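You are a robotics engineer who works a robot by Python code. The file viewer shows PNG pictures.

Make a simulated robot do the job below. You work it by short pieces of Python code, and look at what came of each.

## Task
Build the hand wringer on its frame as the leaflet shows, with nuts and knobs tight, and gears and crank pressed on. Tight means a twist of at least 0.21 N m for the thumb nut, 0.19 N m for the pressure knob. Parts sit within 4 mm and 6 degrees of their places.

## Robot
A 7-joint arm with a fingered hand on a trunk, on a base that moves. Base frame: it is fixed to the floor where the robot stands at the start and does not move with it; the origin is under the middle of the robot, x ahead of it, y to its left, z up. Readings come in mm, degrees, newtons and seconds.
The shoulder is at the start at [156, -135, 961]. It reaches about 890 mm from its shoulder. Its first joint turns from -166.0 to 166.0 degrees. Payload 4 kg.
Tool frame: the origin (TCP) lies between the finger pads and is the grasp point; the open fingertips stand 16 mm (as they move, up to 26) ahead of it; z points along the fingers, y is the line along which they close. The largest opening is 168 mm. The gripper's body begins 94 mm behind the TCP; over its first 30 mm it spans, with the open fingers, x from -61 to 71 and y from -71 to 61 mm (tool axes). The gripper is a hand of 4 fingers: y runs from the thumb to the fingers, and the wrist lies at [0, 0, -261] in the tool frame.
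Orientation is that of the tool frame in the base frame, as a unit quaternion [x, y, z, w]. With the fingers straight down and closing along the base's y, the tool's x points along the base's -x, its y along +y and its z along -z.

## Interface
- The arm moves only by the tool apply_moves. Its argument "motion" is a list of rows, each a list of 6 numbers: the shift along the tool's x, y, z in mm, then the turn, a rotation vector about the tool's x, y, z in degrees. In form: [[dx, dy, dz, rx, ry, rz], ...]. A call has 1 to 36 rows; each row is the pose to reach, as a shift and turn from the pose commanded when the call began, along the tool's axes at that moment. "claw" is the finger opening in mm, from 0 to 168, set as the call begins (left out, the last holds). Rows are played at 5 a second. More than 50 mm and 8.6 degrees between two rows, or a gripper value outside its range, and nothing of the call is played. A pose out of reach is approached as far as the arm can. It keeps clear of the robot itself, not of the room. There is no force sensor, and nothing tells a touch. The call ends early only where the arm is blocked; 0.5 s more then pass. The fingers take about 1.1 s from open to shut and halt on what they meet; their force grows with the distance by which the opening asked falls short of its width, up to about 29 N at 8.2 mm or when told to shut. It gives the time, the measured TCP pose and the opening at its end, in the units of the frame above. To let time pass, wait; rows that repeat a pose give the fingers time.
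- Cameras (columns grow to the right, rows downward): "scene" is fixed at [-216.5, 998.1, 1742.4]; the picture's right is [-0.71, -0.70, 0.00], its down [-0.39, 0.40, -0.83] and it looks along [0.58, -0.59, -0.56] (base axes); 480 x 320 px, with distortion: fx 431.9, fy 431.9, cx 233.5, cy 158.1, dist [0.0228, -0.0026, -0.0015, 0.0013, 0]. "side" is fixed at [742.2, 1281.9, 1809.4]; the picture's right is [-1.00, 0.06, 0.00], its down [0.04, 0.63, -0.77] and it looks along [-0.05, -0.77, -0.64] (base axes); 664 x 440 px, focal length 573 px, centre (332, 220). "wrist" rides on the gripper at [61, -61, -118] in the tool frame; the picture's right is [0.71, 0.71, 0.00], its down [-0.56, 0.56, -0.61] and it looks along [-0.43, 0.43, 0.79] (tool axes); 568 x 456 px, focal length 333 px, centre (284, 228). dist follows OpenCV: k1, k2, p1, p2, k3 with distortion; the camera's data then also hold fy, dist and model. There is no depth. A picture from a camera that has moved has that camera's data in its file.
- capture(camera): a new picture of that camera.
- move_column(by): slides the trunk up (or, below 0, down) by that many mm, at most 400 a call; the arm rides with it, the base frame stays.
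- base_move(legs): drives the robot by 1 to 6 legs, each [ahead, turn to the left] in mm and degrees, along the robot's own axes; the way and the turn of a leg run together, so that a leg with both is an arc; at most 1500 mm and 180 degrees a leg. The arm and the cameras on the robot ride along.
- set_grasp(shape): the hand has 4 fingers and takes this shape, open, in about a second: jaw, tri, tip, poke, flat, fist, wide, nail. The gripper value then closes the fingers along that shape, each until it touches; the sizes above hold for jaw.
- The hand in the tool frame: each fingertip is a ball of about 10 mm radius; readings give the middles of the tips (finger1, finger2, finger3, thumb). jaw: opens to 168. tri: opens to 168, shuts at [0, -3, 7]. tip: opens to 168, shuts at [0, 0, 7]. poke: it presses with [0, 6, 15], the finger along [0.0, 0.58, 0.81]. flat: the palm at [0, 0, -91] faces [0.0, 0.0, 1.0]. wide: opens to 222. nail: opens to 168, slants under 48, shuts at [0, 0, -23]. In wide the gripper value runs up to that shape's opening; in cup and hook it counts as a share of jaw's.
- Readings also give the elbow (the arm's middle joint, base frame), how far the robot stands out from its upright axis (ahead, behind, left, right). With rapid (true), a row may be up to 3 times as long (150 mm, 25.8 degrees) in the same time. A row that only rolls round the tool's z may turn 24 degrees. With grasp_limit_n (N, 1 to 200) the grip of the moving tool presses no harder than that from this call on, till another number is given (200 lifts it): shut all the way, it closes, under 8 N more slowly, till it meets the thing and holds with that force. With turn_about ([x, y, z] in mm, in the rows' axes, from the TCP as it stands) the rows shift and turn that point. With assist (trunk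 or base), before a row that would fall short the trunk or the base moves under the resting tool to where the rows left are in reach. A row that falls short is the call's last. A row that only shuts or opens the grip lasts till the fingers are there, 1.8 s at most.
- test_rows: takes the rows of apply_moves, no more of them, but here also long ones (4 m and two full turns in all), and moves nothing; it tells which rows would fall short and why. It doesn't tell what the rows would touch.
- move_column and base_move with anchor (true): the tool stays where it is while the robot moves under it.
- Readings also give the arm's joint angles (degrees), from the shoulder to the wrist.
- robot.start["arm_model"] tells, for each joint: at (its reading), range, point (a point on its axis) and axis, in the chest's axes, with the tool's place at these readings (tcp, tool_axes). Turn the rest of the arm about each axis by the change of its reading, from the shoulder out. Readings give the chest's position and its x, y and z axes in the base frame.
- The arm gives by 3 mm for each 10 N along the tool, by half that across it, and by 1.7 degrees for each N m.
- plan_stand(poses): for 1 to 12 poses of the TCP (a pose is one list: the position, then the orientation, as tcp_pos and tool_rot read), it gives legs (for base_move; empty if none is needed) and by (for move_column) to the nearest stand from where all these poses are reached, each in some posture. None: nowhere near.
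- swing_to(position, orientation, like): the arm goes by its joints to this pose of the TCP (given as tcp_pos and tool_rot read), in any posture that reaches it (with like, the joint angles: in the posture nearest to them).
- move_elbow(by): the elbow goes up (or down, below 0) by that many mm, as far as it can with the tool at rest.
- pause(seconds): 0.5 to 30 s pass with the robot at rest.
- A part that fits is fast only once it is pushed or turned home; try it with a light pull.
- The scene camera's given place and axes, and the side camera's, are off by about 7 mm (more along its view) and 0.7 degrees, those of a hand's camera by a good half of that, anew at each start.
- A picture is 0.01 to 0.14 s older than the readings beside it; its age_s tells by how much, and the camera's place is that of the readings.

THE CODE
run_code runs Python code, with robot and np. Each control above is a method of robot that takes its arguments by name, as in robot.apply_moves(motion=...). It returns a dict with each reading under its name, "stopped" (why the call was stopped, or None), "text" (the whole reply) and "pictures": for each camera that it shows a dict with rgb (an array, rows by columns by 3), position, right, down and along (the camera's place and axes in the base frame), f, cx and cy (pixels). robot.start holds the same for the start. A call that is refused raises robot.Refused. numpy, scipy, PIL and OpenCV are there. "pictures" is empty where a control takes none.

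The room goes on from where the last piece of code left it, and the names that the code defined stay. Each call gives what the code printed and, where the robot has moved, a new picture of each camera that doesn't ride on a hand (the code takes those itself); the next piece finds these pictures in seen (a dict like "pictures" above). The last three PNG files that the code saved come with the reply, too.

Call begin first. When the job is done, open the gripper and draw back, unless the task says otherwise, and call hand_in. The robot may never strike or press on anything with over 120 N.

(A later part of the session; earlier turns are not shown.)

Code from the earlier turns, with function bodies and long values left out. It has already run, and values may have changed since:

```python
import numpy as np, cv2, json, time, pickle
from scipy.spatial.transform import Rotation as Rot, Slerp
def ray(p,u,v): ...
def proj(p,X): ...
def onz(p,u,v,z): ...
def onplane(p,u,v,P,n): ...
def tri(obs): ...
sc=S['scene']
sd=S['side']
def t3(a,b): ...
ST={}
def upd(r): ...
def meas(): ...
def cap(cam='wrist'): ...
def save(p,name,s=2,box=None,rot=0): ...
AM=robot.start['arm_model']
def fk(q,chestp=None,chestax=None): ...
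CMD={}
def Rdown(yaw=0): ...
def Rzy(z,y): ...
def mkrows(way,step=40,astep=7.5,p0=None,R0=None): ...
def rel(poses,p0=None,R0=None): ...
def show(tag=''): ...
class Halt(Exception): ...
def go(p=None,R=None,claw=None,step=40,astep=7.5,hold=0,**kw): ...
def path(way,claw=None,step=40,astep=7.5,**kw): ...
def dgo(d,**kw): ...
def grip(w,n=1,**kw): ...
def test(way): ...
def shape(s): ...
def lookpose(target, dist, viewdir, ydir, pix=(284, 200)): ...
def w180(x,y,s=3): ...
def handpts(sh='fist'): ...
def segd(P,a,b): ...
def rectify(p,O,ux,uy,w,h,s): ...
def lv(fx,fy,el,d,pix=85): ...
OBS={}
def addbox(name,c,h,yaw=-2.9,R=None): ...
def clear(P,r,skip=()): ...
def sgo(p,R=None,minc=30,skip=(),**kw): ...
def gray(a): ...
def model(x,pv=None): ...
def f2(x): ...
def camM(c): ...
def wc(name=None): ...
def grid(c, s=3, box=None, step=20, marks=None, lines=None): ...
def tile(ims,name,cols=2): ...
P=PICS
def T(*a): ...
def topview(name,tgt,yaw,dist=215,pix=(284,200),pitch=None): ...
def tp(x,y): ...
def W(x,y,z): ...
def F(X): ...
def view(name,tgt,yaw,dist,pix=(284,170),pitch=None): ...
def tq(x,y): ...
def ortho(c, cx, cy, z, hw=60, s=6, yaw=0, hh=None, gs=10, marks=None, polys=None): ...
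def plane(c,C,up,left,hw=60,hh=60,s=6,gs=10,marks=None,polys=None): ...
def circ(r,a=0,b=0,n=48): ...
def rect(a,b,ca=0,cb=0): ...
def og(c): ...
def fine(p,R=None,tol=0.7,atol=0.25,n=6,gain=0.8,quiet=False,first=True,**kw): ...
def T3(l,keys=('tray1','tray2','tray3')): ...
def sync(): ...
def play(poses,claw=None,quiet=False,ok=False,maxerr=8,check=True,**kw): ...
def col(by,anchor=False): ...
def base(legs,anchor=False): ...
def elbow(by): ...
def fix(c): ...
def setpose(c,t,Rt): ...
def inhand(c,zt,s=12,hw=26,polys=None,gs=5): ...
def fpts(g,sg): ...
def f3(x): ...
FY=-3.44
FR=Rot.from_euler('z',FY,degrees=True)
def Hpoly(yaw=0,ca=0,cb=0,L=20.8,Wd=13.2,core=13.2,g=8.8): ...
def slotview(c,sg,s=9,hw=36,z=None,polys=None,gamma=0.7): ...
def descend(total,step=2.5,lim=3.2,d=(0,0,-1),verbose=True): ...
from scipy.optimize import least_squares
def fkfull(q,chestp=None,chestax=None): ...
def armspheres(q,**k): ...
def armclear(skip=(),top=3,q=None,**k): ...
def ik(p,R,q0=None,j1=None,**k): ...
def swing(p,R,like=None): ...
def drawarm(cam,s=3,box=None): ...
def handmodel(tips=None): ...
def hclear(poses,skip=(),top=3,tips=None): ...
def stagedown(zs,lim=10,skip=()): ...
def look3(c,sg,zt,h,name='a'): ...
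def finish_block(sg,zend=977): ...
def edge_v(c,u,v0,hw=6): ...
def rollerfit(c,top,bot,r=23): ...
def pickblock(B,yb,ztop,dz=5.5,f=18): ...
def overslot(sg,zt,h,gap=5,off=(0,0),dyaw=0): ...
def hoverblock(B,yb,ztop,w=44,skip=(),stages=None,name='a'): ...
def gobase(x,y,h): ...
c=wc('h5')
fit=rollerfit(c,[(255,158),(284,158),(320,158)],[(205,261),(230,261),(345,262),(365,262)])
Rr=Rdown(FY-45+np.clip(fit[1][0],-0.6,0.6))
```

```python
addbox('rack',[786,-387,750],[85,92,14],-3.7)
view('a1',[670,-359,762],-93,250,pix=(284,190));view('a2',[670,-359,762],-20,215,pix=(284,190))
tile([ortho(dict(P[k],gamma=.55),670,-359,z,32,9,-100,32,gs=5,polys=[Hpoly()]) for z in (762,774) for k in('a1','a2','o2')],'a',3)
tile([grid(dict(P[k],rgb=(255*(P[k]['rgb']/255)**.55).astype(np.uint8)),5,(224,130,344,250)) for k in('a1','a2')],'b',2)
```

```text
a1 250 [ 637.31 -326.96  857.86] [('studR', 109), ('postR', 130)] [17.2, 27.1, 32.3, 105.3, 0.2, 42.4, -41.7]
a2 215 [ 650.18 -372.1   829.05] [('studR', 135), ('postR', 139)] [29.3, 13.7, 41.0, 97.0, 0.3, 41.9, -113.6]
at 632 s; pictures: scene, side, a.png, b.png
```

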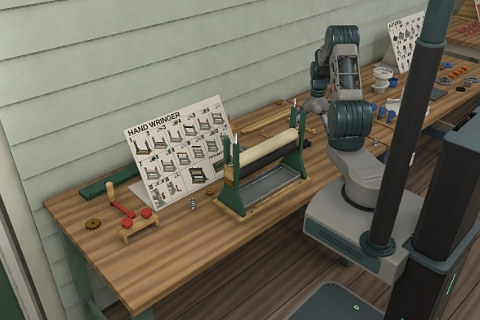

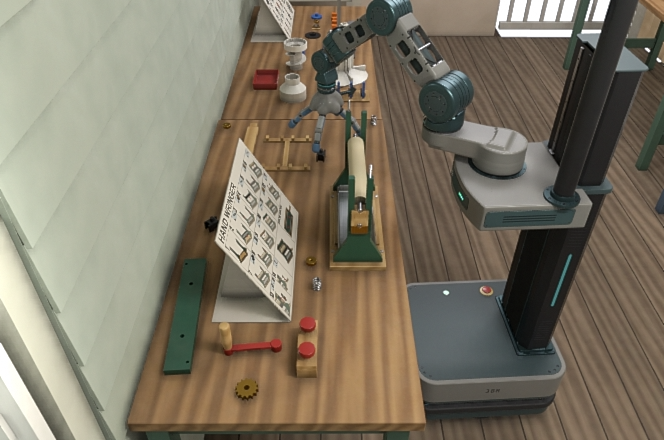

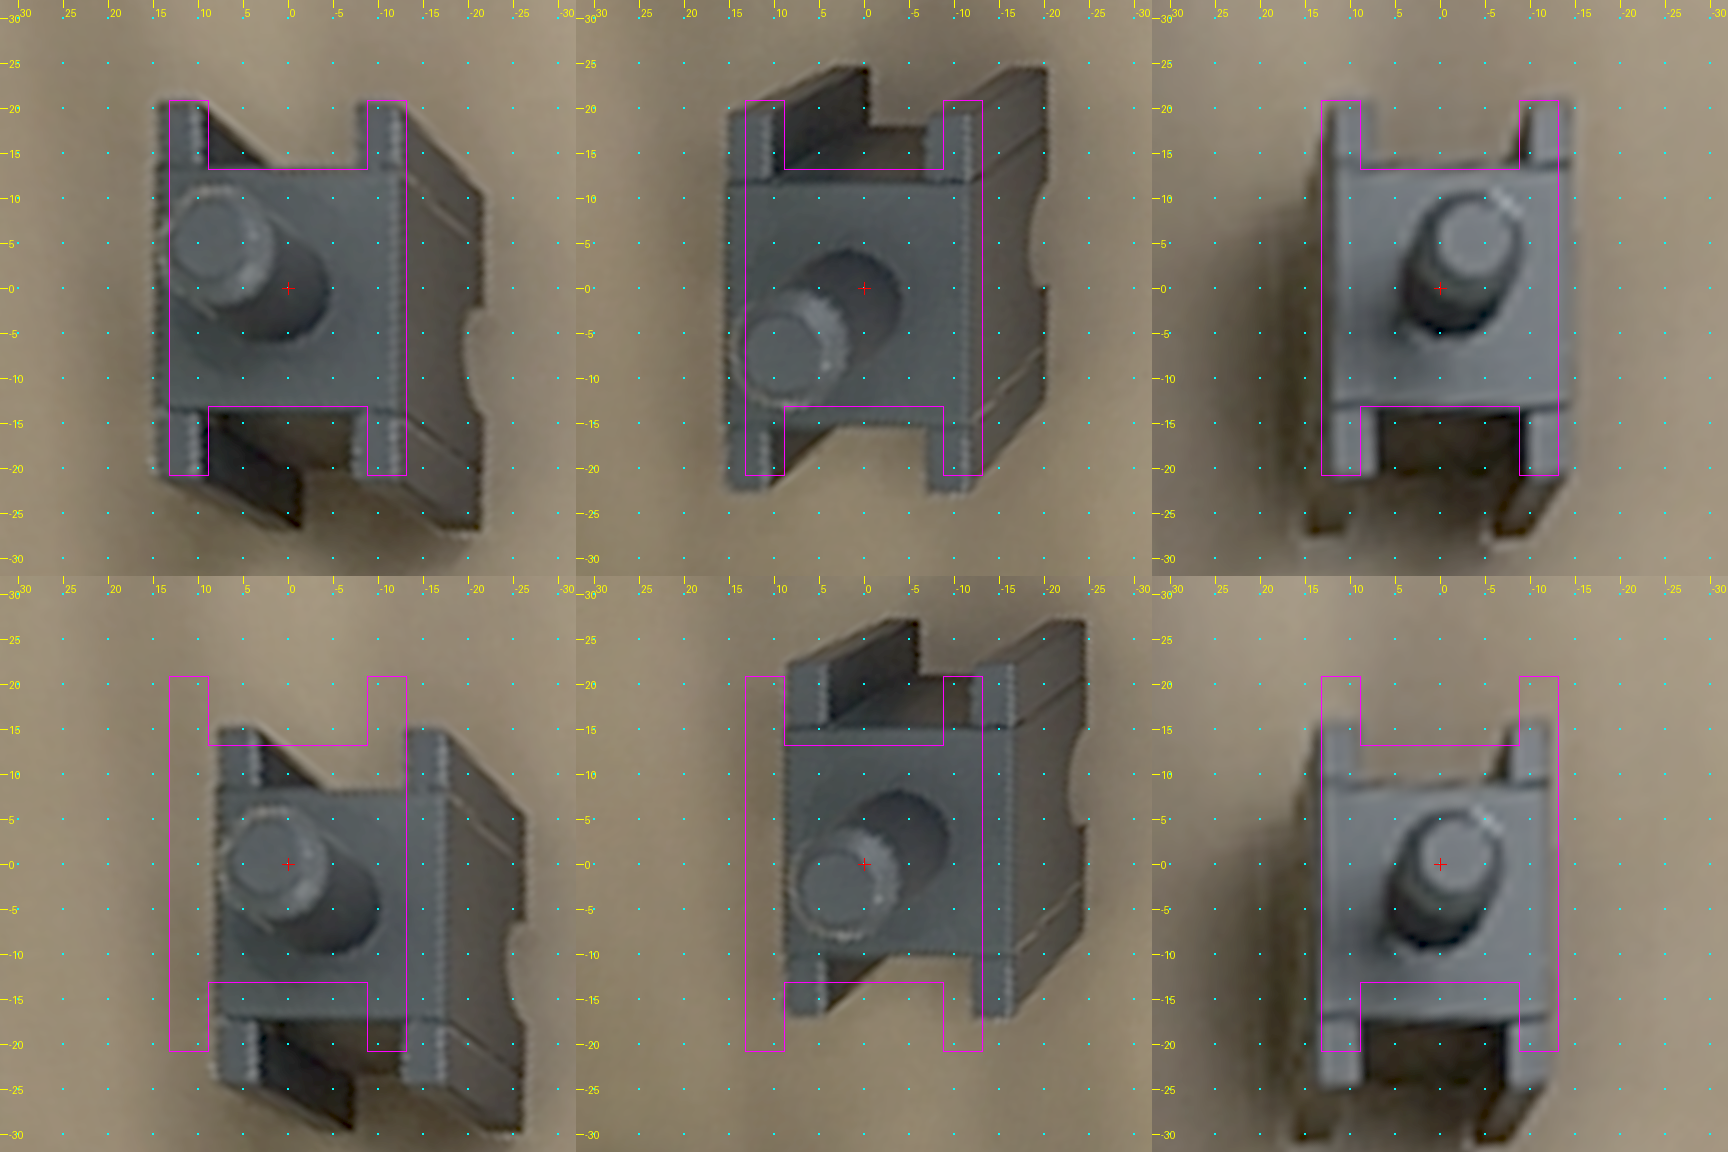

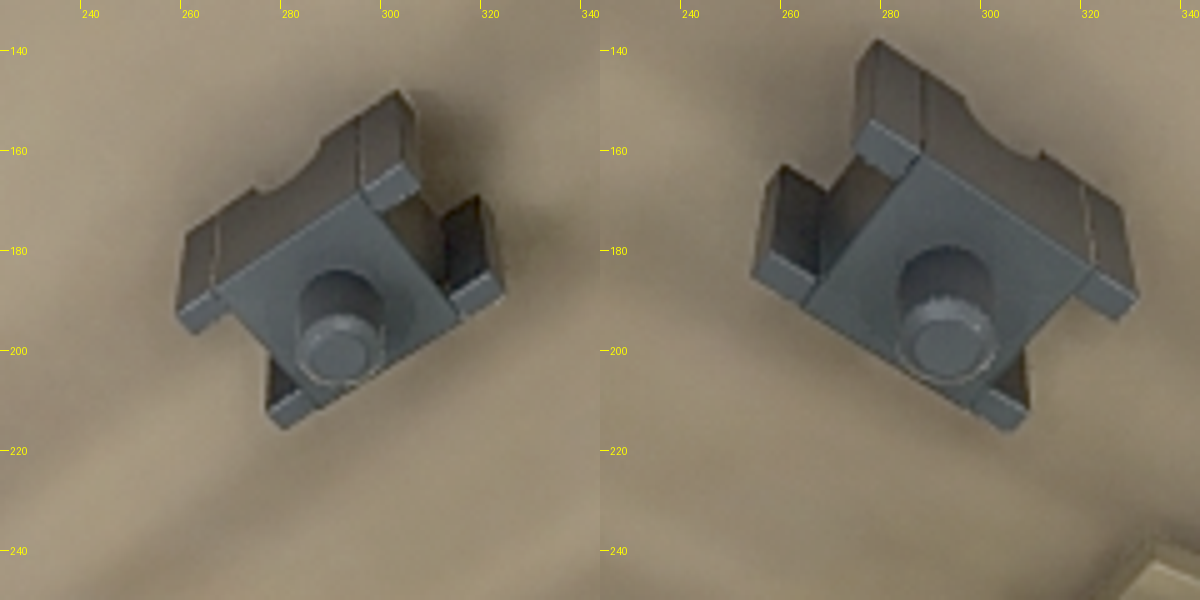

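```python
yb=-100;B=np.array([670,-359.])+Rot.from_euler('z',yb,degrees=True).apply([-0.9,0.4,0])[:2]
go([CMD['p'][0],CMD['p'][1],880],quiet=True);shape('tip');grip(44,2,quiet=True)
OBS.pop('blk1');OBS.pop('rack')
hoverblock(B,yb,763.7,stages=[800])
```

```text
[('table', 2), ('fbase', 65), ('roll1', 77)]
800 [('studR', 114), ('postR', 121), ('roll2', 134)] [17.8, 26.2, 47.7, 91.1, 0.1, 41.2, -34.4]
at 640 s; pictures: scene, side, a.png
```

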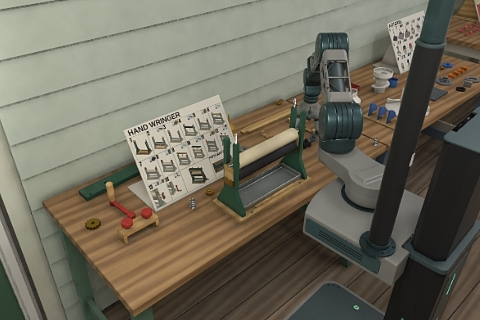

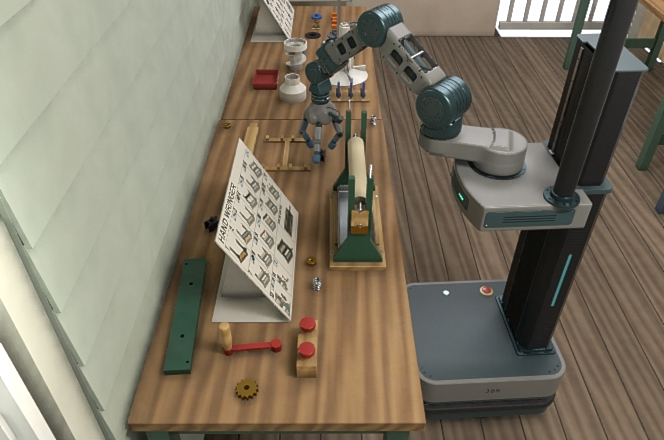

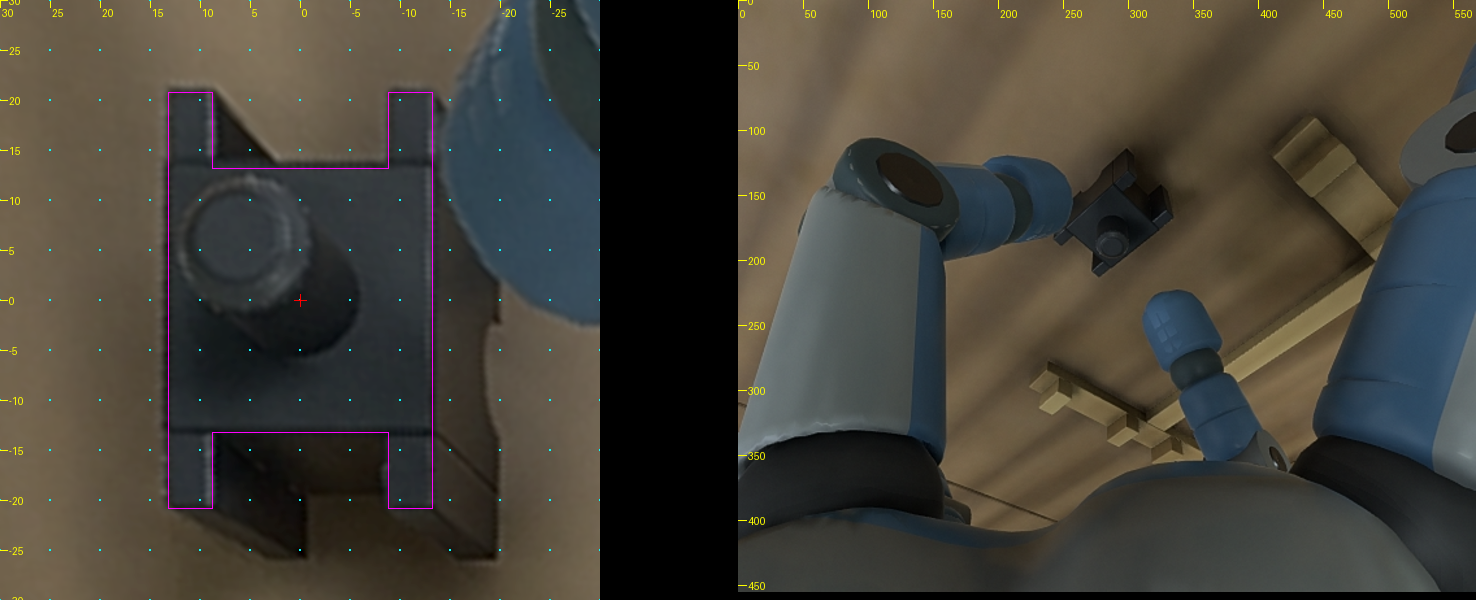

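```python
zt=pickblock(B,yb,763.7,dz=2.5)
c=overslot(-1,zt,24.5,off=(-0.3,-1))
```

```text
t 641.8 tcp [ 670.1 -359.1  763.2] err [-0.45 -0.92  2.  ] [0.01 0.16 0.02] w 42.5 q [18.3, 25.6, 53.6, 89.2, 0.1, 37.3, -34.3] chz 1103.5 
21.9 [[106.8, -0.3, 0.9], [-0.1, 20.5, 7.2], [-106.3, -0.6, 1.3], [-0.3, -19.4, 5.9]]
zt -1.9814241577103076
[   0.66 -159.37 1058.13] [('roll2', 134), ('roll1', 136), ('postR', 140)]
at 652 s; pictures: scene, side, a.png
```

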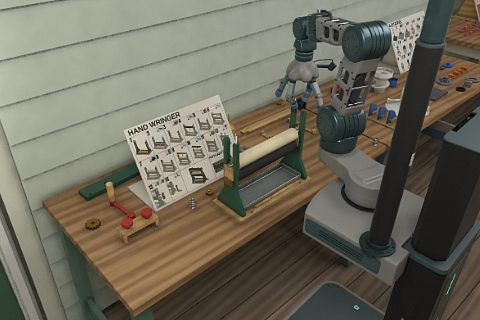

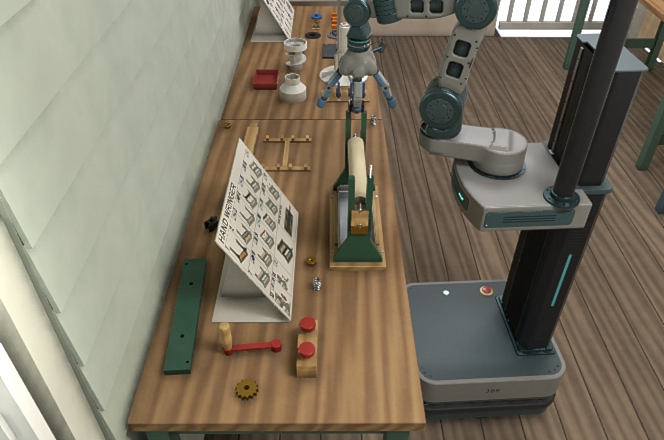

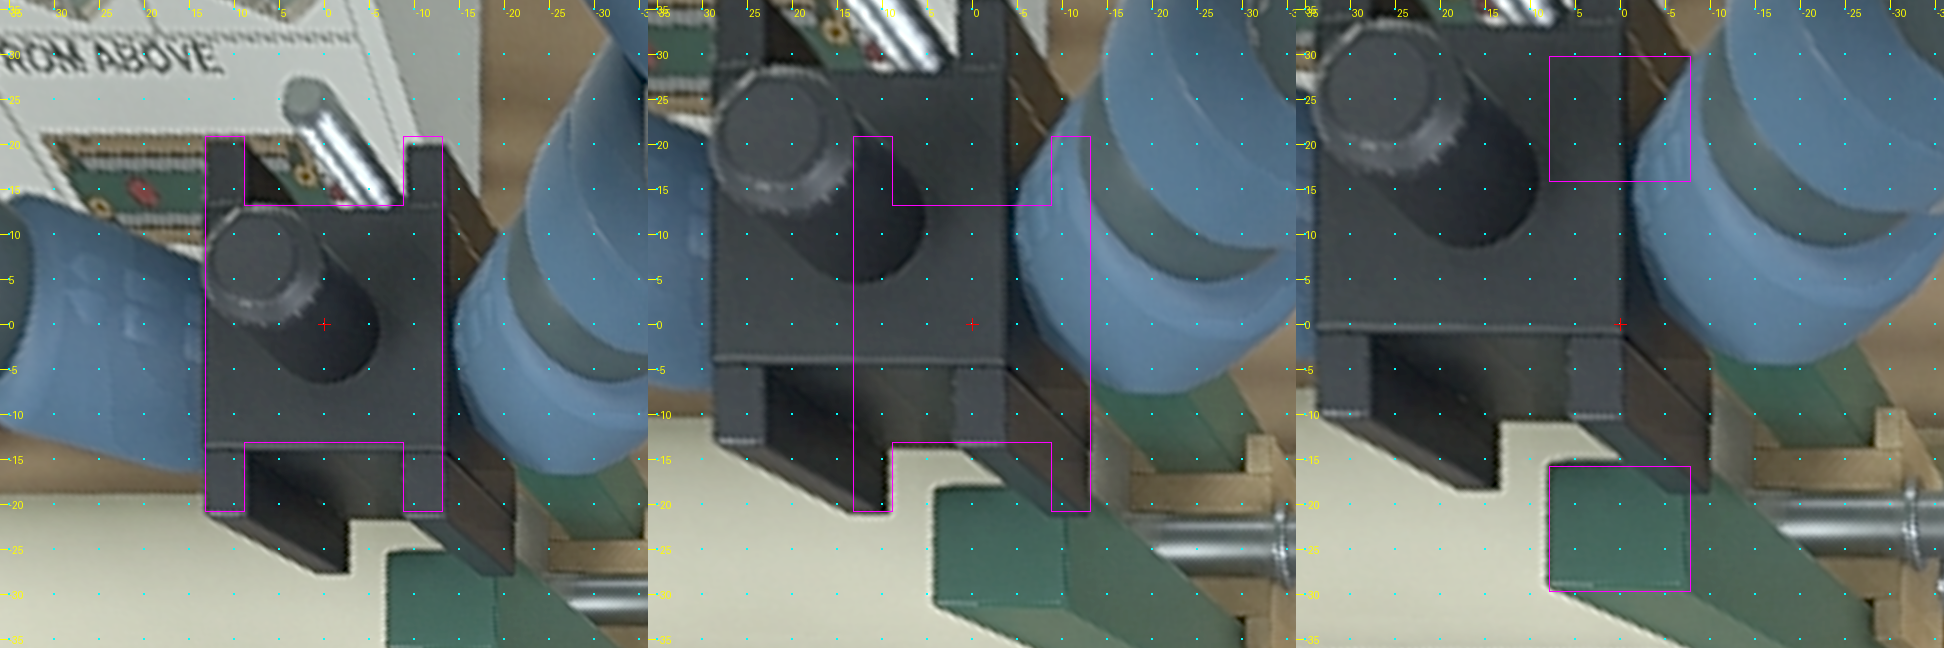

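```python
sync();print(F(CMD['p']))
dgo(FR.apply([0.3,-0.3,0]),quiet=True)
ok=descend(17.5)
c=wc('s2');look3(c,-1,zt,24.5)
```

```text
[  -0.2  -160.98 1056.  ]
[  -0.25 -160.08 1054.3 ] [-0.35  1.2   0.8 ] [ 0.01 -0.11 -0.23] 21.5
[   0.02 -161.27 1051.9 ] [-0.08  0.01  0.9 ] [ 0.01 -0.   -0.23] 21.5
[   0.65 -160.13 1050.4 ] [0.55 1.15 1.9 ] [ 0.01 -0.   -0.23] 21.5
[   2.66 -160.21 1047.4 ] [2.56 1.07 1.4 ] [ 0.01 -0.11 -0.23] 21.5
[   0.82 -161.22 1044.4 ] [0.72 0.06 0.9 ] [-0.1  0.   0. ] 21.5
[   1.05 -160.21 1042.6 ] [0.96 1.08 1.6 ] [0.01 0.   0.  ] 21.5
[   0.52 -161.34 1040.5 ] [ 0.42 -0.06  2.  ] [-0.1  -0.11  0.  ] 21.7
at 656 s; pictures: scene, side, a.png
```

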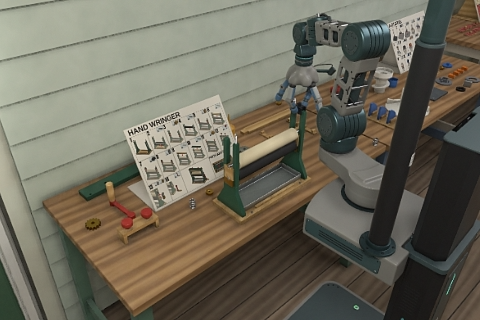

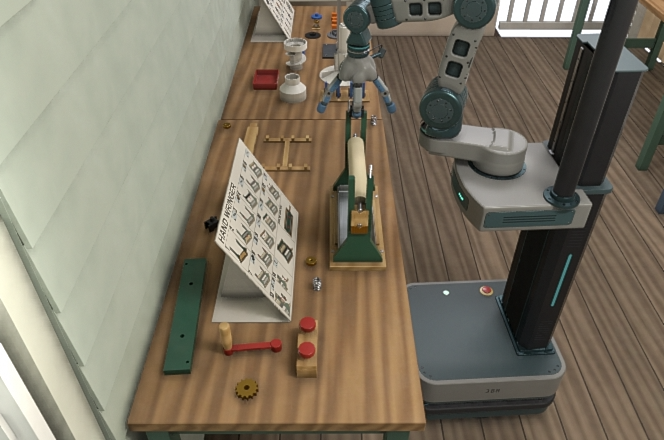

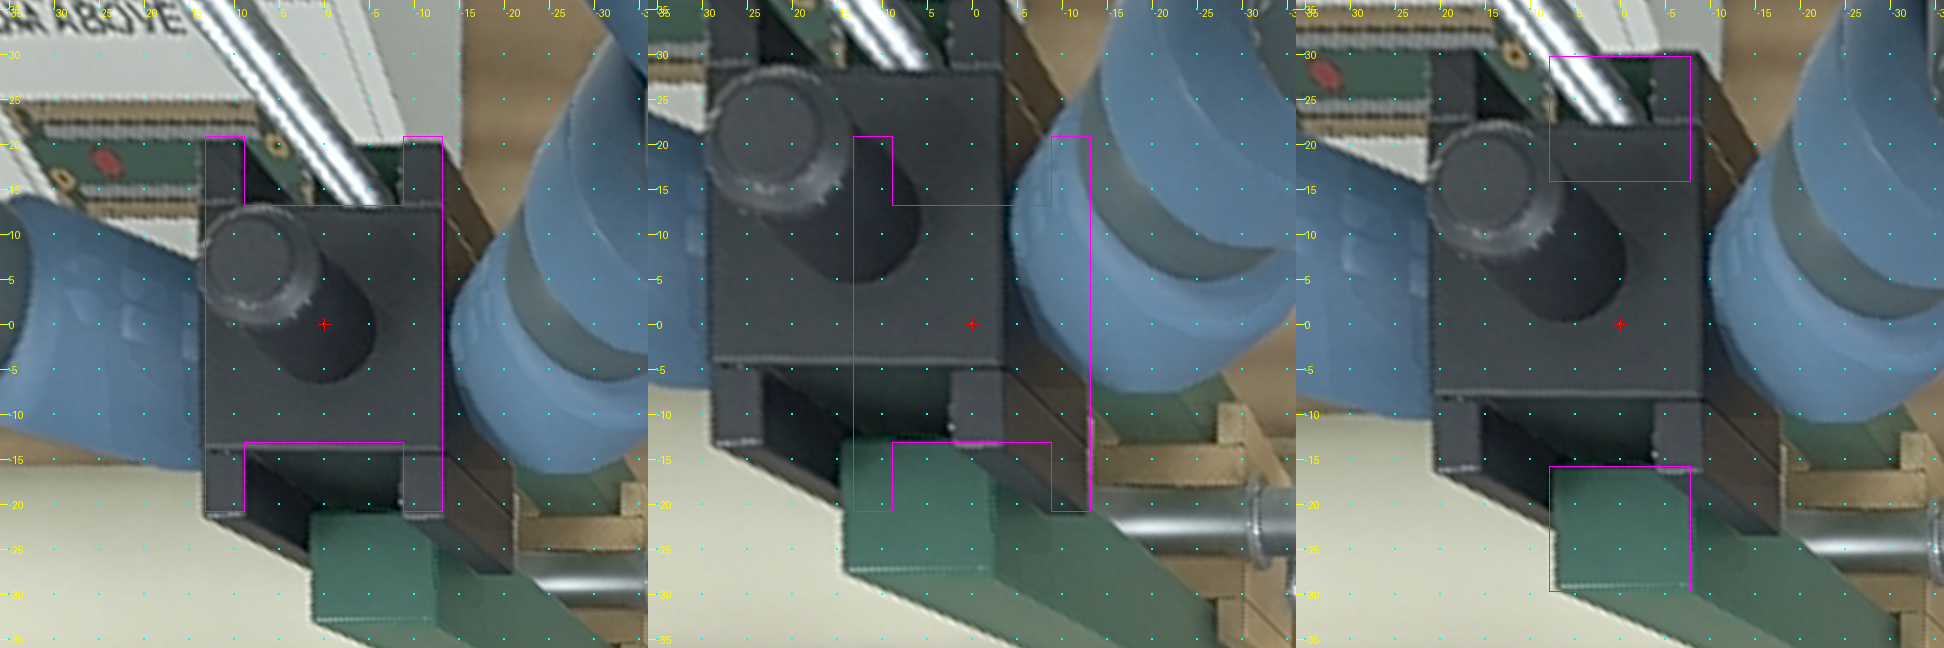

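```python
c=finish_block(-1,980)
tile([grid(dict(c,rgb=(255*(c['rgb']/255)**.6).astype(np.uint8)),4,(190,100,390,300))],'a',1)
print(onz(sd,632/3,668/3,760))
q=np.array(AM['at']);q[3]=2;J=fkfull(q)[0];print(np.linalg.norm(J[5]-J[2]))
scp=cap('scene');sdp=cap('side')
tile([grid(scp,5,(280,110,440,300)),grid(sdp,6,(150,110,310,270))],'b',2)
```

```text
[   1.41 -161.19  994.4 ] [1.32 0.1  0.52] [-0.1  -0.11  0.  ] 21.9
[   1.73 -161.37  989.8 ] [ 1.63 -0.09  0.55] [ 0.13 -0.   -0.11] 21.9
[   0.58 -160.63  985.1 ] [0.48 0.65 0.48] [ 0.01 -0.   -0.11] 21.9
[   0.4  -161.05  980.1 ] [0.3  0.24 0.1 ] [ 0.01 -0.   -0.23] 21.9
 t 662.8 tcp [ 578.1 -150.2  979.9] err [ 0.32  0.12 -0.1 ] [ 0.01 -0.   -0.23] w 48.0 q [19.4, 2.9, -12.6, 135.3, -0.1, 57.2, -109.0] chz 1103.5 
[1015.25    0.75  760.  ]
549.7709919826973
at 665 s; pictures: scene, side, a.png, b.png
```

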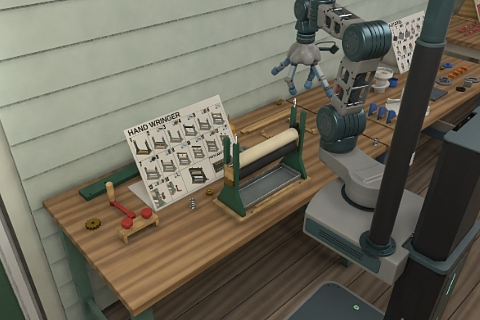

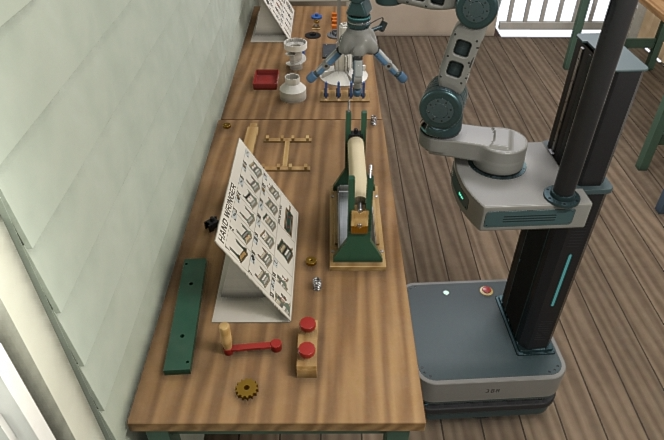

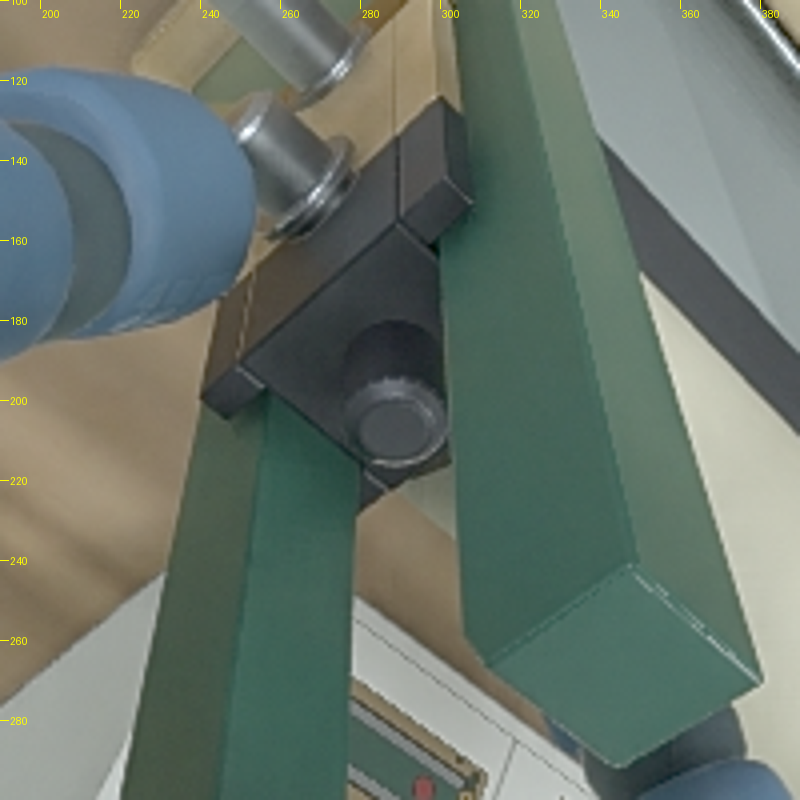

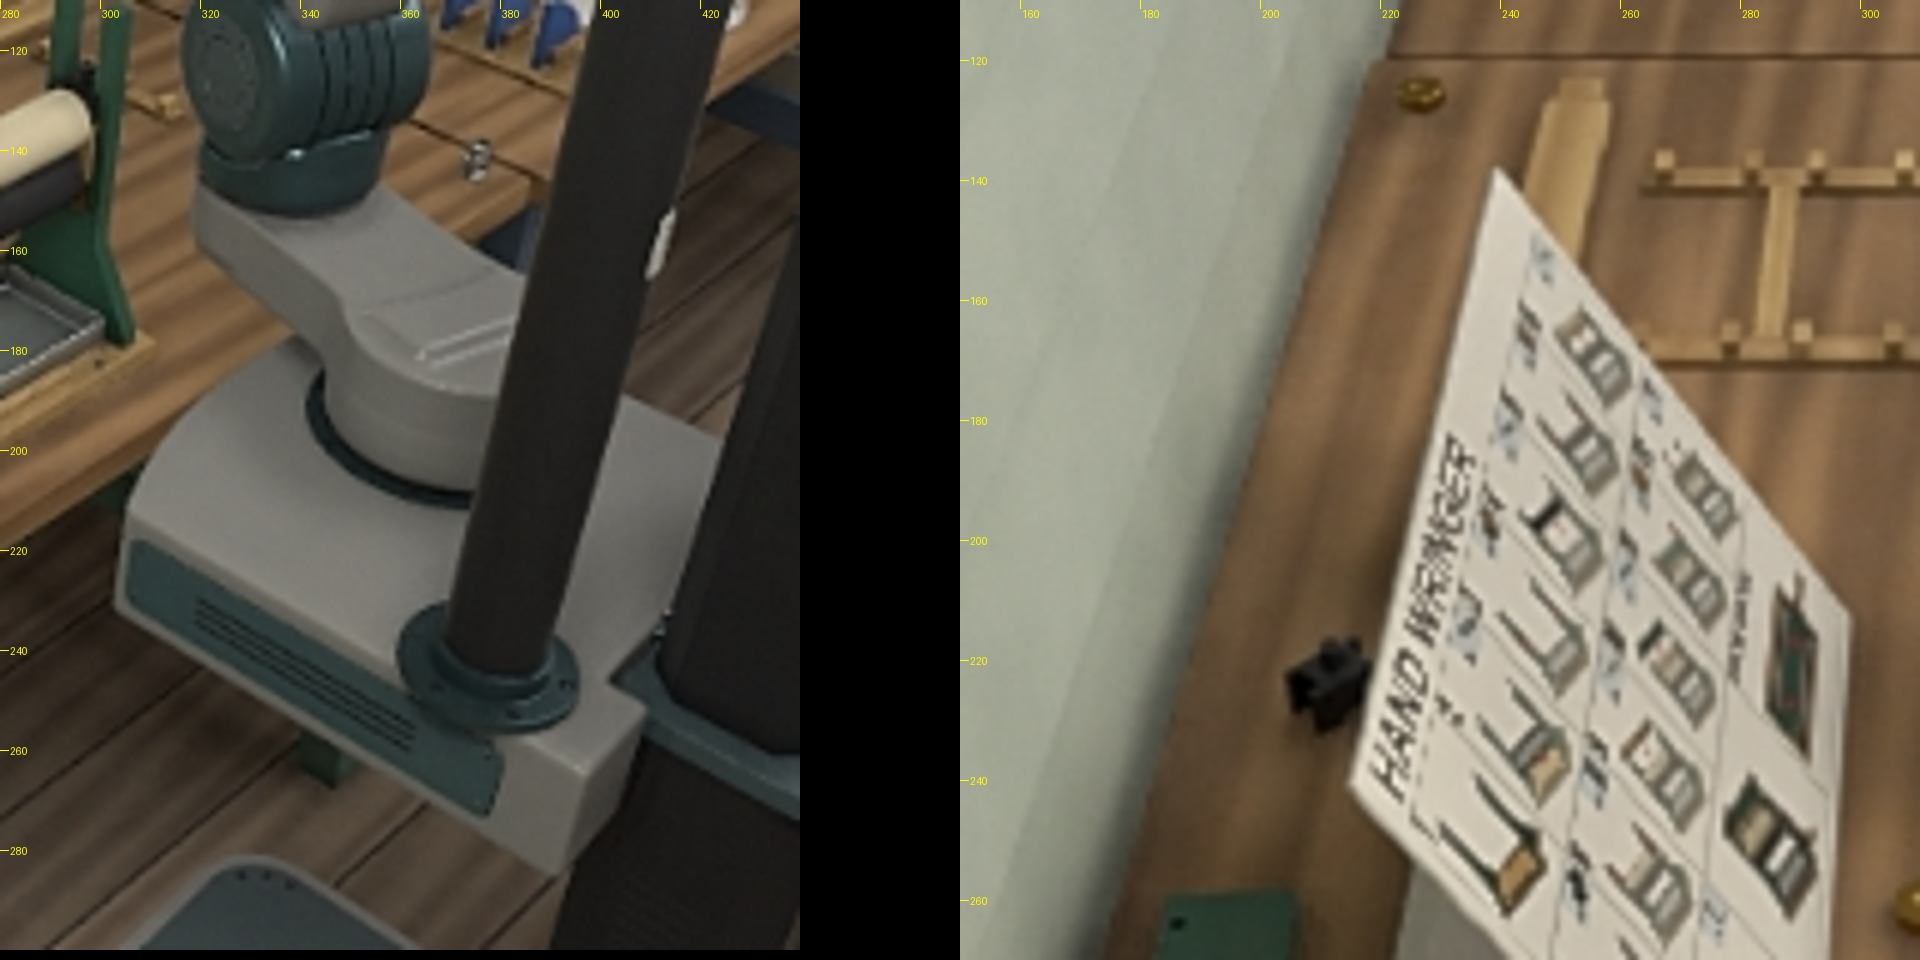

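```python
KP=[(W(-21.5,160,1064),(709,402),(1113,496)),(W(21.5,-160,1064),(885,295),(1048,301)),([742.5,492.6,804],(381,667),(920,1047)),([737.8,420.8,804],(438,636),(922,971)),([875.8,545.5,750],(278,668),(740,1162)),([1003.3,-584,750],(836,305),(680,375)),([501.7,643.9,737.5],(403,935),(1273,1268)),([527.5,-497.5,760],(1057,425),(1069,392)),([704,-132,760],(796,481),(941,580))]
def camadj(c,x):
    c=dict(c);M=camM(c);c['position']=np.array(c['position'])+M@x[3:];c['right'],c['down'],c['along']=(M@Rot.from_rotvec(np.radians(x[:3])).as_matrix()).T;return c
FIXC={}
for nm,c,i in (('scene',sc,1),('side',sd,2)):
    f=lambda x:np.r_[np.concatenate([proj(camadj(c,x),k[0])-np.array(k[i])/3 for k in KP])/0.7,x[:3]/0.7,x[3:]/8]
    s=least_squares(f,np.zeros(6),loss='soft_l1');FIXC[nm]=s.x;print(nm,s.x,(s.fun[:-6]*.7).round(1))
def fcap(nm): return camadj(cap(nm),FIXC[nm])
SC=camadj(sc,FIXC['scene']);SD=camadj(sd,FIXC['side'])
print('blk2 peg',onz(SD,150+(1341-960)/6,110+650/6,777))
print('leg R foot',onz(SC,280+333/5,110+788/5,0),onz(SC,280+300/5,110+770/5,0),onz(SC,280+350/5,110+773/5,0))
for n,a,b in [('TL',(372,390),(646,722)),('TR',(656,285),(720,416)),('BL',(469,632),(872,962)),('BR',(731,497),(895,636)),('foot BL',(384,562),(637,965)),('far corner',(129,603),(385,1270)),('cap1',(236,571),(491,1107)),('cap2',(259,593),(570,1108))]:
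    print(n,tri([(SC,a[0]/3,a[1]/3),(SD,b[0]/3,b[1]/3)]))
print('table back edge',onz(SD,150+(1370-960)/6,110+60/6,737.7),onz(SD,150+(1100-960)/6,110+930/6,737.7))
print('left leg',[onplane(SD,u/3,1300/3,[0,615,0],[0,1,0]) for u in (1152,1228)])
```

```text
scene [ 0.13  0.27 -0.18 -1.12 -7.27 13.28] [-0.1 -0.   0.1 -0.3  0.   0.2  0.5  0.4  0.1  0.4  0.1  0.3 -0.4 -1.1 -0.1  0.2 -0.3 -0.6]
side [ 0.02  0.5  -0.05 -1.64 -6.23 -6.3 ] [ 0.1 -0.  -0.4  0.2 -0.3  0.   0.2 -0.1 -0.6  0.2  0.1 -0.3  0.8 -0.3  2.   0.2 -0.6  0.2]
blk2 peg [994.02  -6.93 777.  ]
leg R foot [ 450.37 -541.54    0.  ] [ 488.4  -538.44    0.  ] [ 448.81 -571.92    0.  ]
TL (array([ 929.11,  347.13, 1002.99]), [1.41, 1.41])
TR (array([ 900.79,  -67.41, 1001.39]), [0.21, 0.21])
BL (array([778.26, 358.1 , 746.04]), [1.57, 1.57])
BR (array([751.  , -57.53, 746.62]), [1.72, 1.72])
foot BL (array([968.58, 345.34, 738.52]), [0.16, 0.16])
far corner (array([1116.66,  606.07,  737.46]), [2.29, 2.29])
cap1 (array([1058.35,  493.04,  758.08]), [0.47, 0.47])
cap2 (array([1000.75,  495.97,  757.61]), [0.43, 0.43])
table back edge [1040.52 -642.26  737.7 ] [1092.78  138.83  737.7 ]
left leg [array([578.56, 615.  , 653.25]), array([521.64, 615.  , 647.27])]
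at 665 s; pictures: none, as the robot has not moved
```

```python
shape('wide')
addbox('leafback',[935,140,860],[22,212,135],-3.8);addbox('oil',[935,-148,810],[30,30,78]);addbox('rack',[786,-387,750],[85,92,14],-3.7)
addbox('wall',[1195,0,1200],[100,2000,1200],-3.8);addbox('table',[772,-6,716],[309,630,22],-3.6);addbox('spr2',[464.5,-578,755],[11,11,18])
sgo([420,-330,1000],Rdown(-80))
view('l1',[470,-555,400],-90,600,pix=(284,150),pitch=Rot.from_rotvec(np.radians(0)*np.array([1,0,0.])))
```

```text
t 669.0 tcp [ 419.8 -331.4 1001.5] err [-0.2 -1.4  1.5] [0.15 0.18 0.14] w 220.1 q [40.0, 27.2, -14.0, 132.5, 0.2, 61.7, -77.8] chz 1104.4 
l1 600 [ 355.01 -438.71  827.73] [('postR', 158), ('footR', 173)] [52.5, 27.2, 25.2, 127.4, 0.1, 27.3, -80.0]
at 671 s; pictures: scene, side
```

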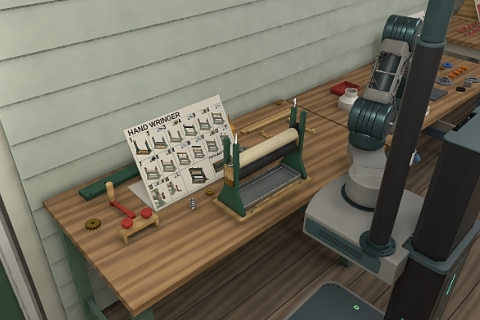

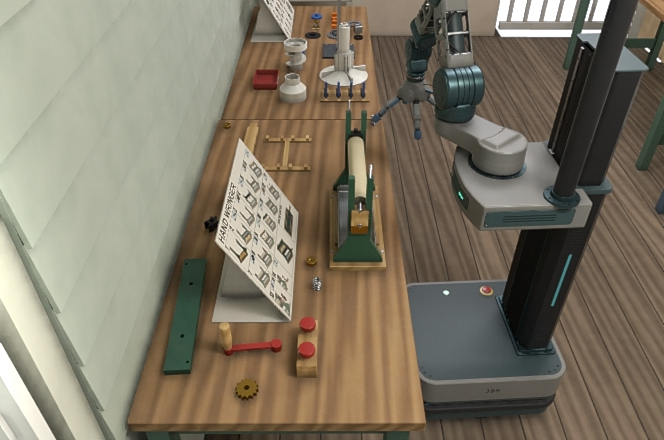

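```python
sgo([270,-470,830],Rdown(-60));wc('l2')
tile([grid(P[k],1.7,step=50) for k in('l1','l2')],'a')
tile([ortho(dict(P[k],gamma=.6),470,-560,0,200,2.2,0,200,gs=50) for k in('l1','l2')],'b')
sgo([350,-400,1000],Rdown(-60))
```

```text
t 672.1 tcp [ 270.3 -470.5  832.1] err [ 0.3 -0.5  2.1] [ 0.14 -0.21  0.1 ] w 220.1 q [66.4, 22.9, 25.3, 125.8, -0.1, 29.1, -119.6] chz 1104.3 
 t 673.7 tcp [ 351.2 -397.6 1000. ] err [1.2 2.4 0. ] [ 0.    0.   -0.16] w 220.1 q [53.3, 25.5, -8.3, 127.2, 0.0, 61.1, -109.0] chz 1103.9
at 674 s; pictures: scene, side, a.png, b.png
```

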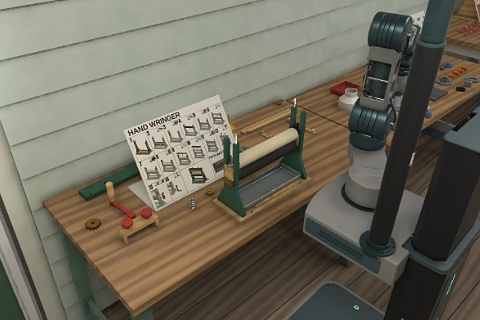

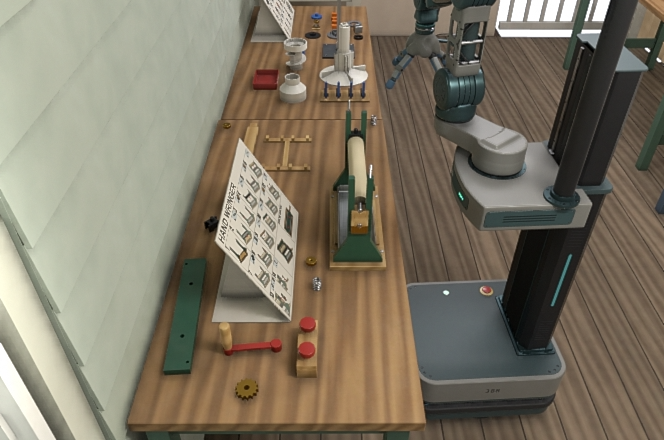

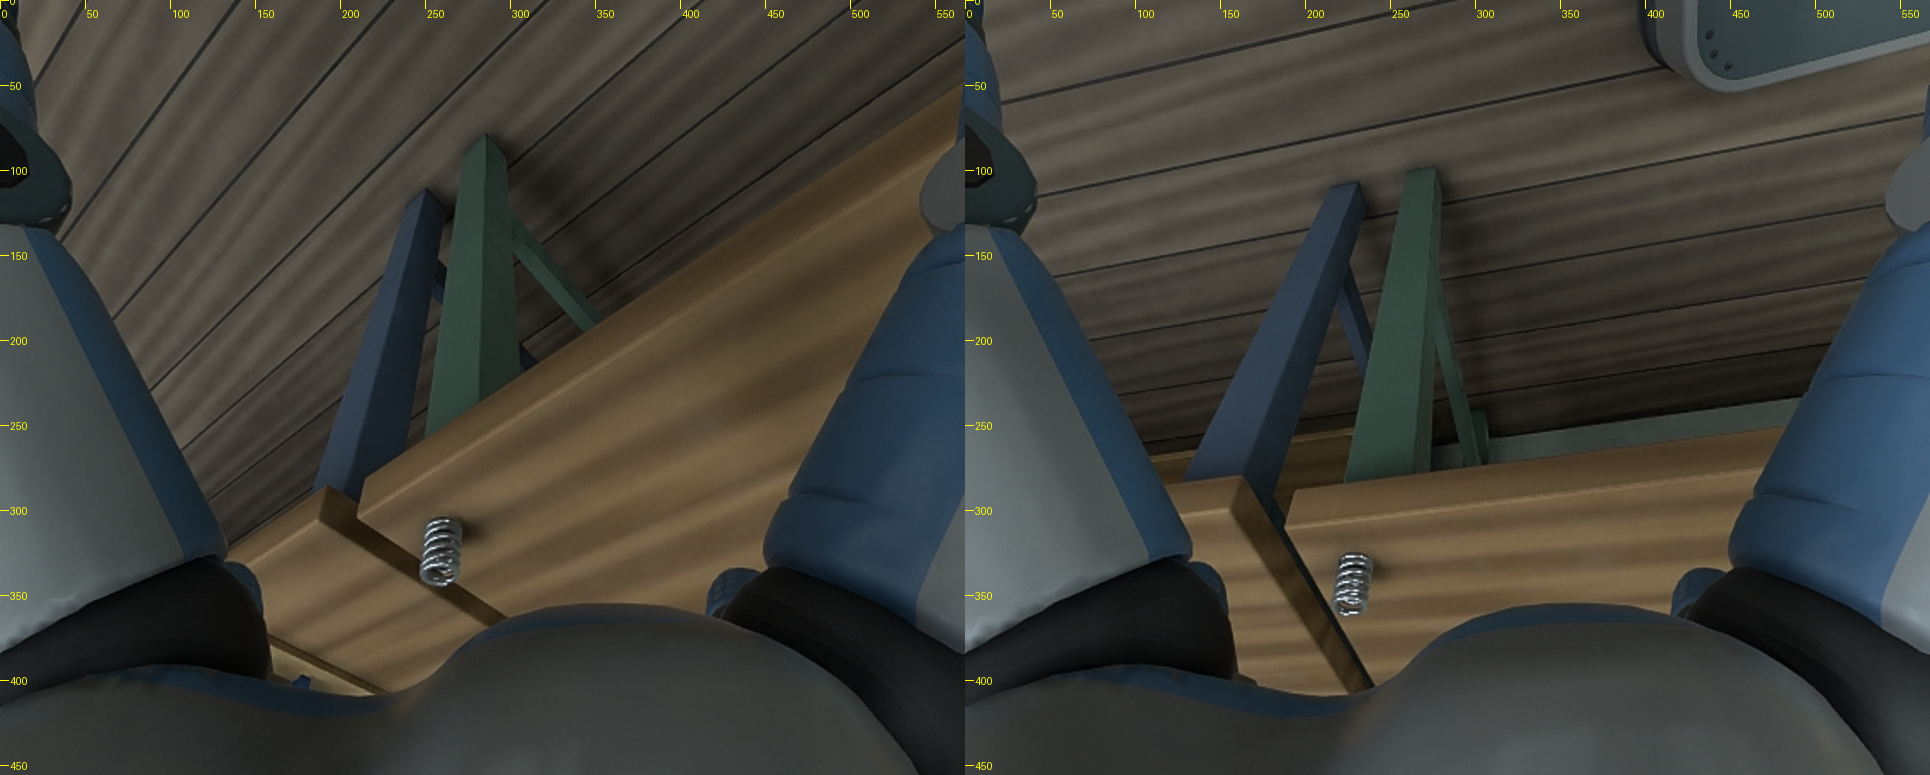

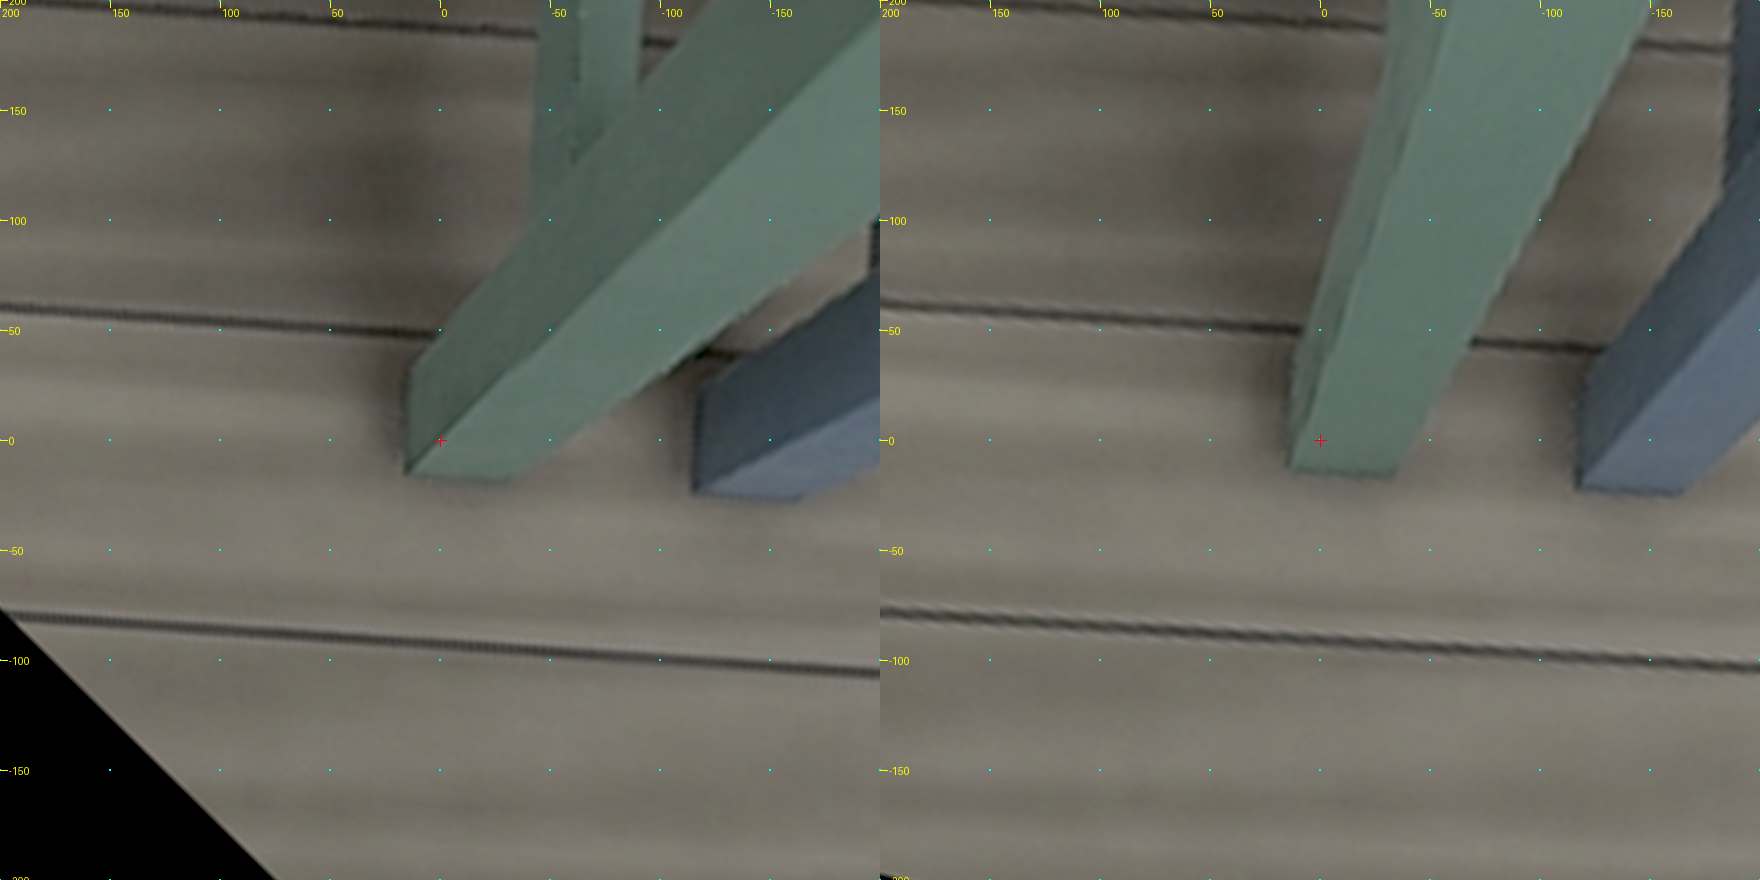

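```python
def quadbox(name,a,b,c,d,t=2):
    a,b,c,d=[np.array(v,float) for v in (a,b,c,d)];u=(b-a+d-c)/2;v=(c-a+d-b)/2;hu=np.linalg.norm(u)/2;u/=2*hu;v=v-u*(v@u);hv=np.linalg.norm(v)/2;v/=2*hv
    addbox(name,(a+b+c+d)/4,[hu,hv,t],R=Rot.from_matrix(np.stack([u,v,np.cross(u,v)],1)))
quadbox('leaf',(929,350,1004),(901,-70,1003),(775,360,741),(748,-60,741));quadbox('leafback',(929,350,1004),(901,-70,1003),(968.6,348,738),(941,-72,738))
addbox('blkR',W(0,-160,960),[21,14,25],FY)
def chestof(x,y,h,z=1104): return dict(chestp=[x,y,z],chestax=Rot.from_euler('z',h,degrees=True).as_matrix().T)
def chestclear(x,y,h,z=1104):
    Rz=Rot.from_euler('z',h,degrees=True);Pp=[[a,b,c] for a,b in [(150,170),(150,-170),(168,110),(168,-110),(178,50),(178,-50),(180,0),(75,170),(75,-170),(0,170),(0,-170),(160,140),(160,-140),(110,170),(110,-170)] for c in (-272,-200)]
    return [(n,round(d)) for n,d in sorted(clear(Rz.apply(Pp)+[x,y,z],0).items(),key=lambda x:x[1])[:1]]
for st in [(345,-250,0),(365,-255,0),(300,-100,0),(260,0,0),(280,150,0)]:
    print(st,chestclear(*st))
    for tilt in (0,10,20,30):
        best=None
        for j1 in range(-50,61,10):
            R=Rot.from_euler('x',-tilt*1.0,degrees=True).inv()*Rdown(-45)
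            q,e=ik([994,-7,760],R,q0=[j1,-j1-20,50,60,0,50,0],j1=j1,**chestof(*st))
            if e>1: continue
            a=armclear(q=q,top=2,**chestof(*st))
            if best is None or a[0][1]>best[1][0][1]: best=(q.round(),a)
        print('  ',tilt,best,R.apply([0,0,-261]))
```

```text
(345, -250, 0) [('footR', 3)]
   0 (array([ 10., -43.,  68.,  60.,   0.,  52., -12.]), [('leafback', 6), ('leaf', 7)]) [  0.   0. 261.]
   10 (array([ 10., -36.,  64.,  70., -12.,  41., -11.]), [('leafback', 17), ('leaf', 18)]) [  0.   -45.32 257.03]
   20 (array([ 20., -42.,  67.,  68., -23.,  36.,  -7.]), [('oil', 33), ('leafback', 37)]) [ -0.   -89.27 245.26]
   30 (array([ 10., -23.,  65.,  78., -33.,  25., -14.]), [('oil', 7), ('roll1', 25)]) [   0.   -130.5   226.03]
(365, -255, 0) [('footR', -3)]
   0 (array([ 10., -44.,  65.,  67.,   0.,  49., -11.]), [('leafback', 11), ('leaf', 12)]) [  0.   0. 261.]
   10 (array([ 10., -38.,  61.,  76., -11.,  38., -10.]), [('leafback', 22), ('leaf', 23)]) [  0.   -45.32 257.03]
   20 (array([ 20., -44.,  63.,  75., -21.,  32.,  -8.]), [('oil', 33), ('leafback', 37)]) [ -0.   -89.27 245.26]
   30 (array([ 10., -25.,  62.,  85., -31.,  22., -15.]), [('oil', 7), ('roll1', 23)]) [   0.   -130.5   226.03]
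(300, -100, 0) [('footR', 38)]
   0 (array([-40.,  42.,  69.,  59.,   0.,  53., -47.]), [('leafback', -1), ('leaf', -1)]) [  0.   0. 261.]
   10 (array([ 40., -54.,  79.,  40., -18.,  57., -15.]), [('leafback', -4), ('leaf', -3)]) [  0.   -45.32 257.03]
   20 (array([-42.,  59.,  86.,  30., -46.,  63., -21.]), [('roll2', 12), ('leaf', 14)]) [ -0.   -89.27 245.26]
   30 (array([ 40., -41.,  87.,  33., -49.,  48.,  -3.]), [('roll2', 5), ('studR', 5)]) [   0.   -130.5   226.03]
(260, 0, 0) [('footR', 92)]
   0 (array([  0.,   1.,  69.,  58.,   0.,  53., -46.]), [('leafback', -2), ('leaf', -1)]) [  0.   0. 261.]
   10 (array([  0.,   8.,  71.,  55., -17.,  54., -39.]), [('leafback', -7), ('leaf', -6)]) [  0.   -45.32 257.03]
   20 (array([ 20., -10.,  82.,  37., -40.,  58., -20.]), [('roll2', 16), ('leaf', 19)]) [ -0.   -89.27 245.26]
   30 None [   0.   -130.5   226.03]
(280, 150, 0) [('footL', 76)]
   0 (array([ 10.,   5.,  69.,  59.,   0.,  53., -60.]), [('leafback', -1), ('roll2', -1)]) [  0.   0. 261.]
   10 (array([ 10.,  12.,  75.,  48., -19.,  60., -51.]), [('leafback', -12), ('leaf', -11)]) [  0.   -45.32 257.03]
   20 None [ -0.   -89.27 245.26]
   30 None [   0.   -130.5   226.03]
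at 674 s; pictures: none, as the robot has not moved
```

```python
for s,sg in (('L',1),('R',-1)):
    addbox('foot'+s,W(0,160*sg,765),[65,8,20],FY);addbox('foot2'+s,W(0,160*sg,795),[52,8,15],FY);addbox('foot3'+s,W(0,160*sg,820),[40,8,12],FY)
go([400,-330,1170],Rdown(-60),quiet=True)
gobase(150,-250,0)
bx,by,bh=ST['robot x, y, heading'];print(chestclear(350,by,0),armclear(**chestof(350,by,bh)))
```

```text
[[0, np.float64(-86.95674908105829)], [np.float64(245.64195488556103), 0], [0, np.float64(87.45674908105832)]]
base t 684.3 tcp [ 405.8 -576.8 1174.6] err [ 1.05 -0.61  0.35] [ 0.02  0.04 -0.08] w 220.1 q [45.9, 22.8, -19.7, 102.2, 0.3, 97.7, -99.1] chz 1104.3 
[149.7, -249.5, -0.6]
[('foot3R', 20)] [('roll1', 80), ('roll2', 88), ('postR', 99)]
at 684 s; pictures: scene, side
```

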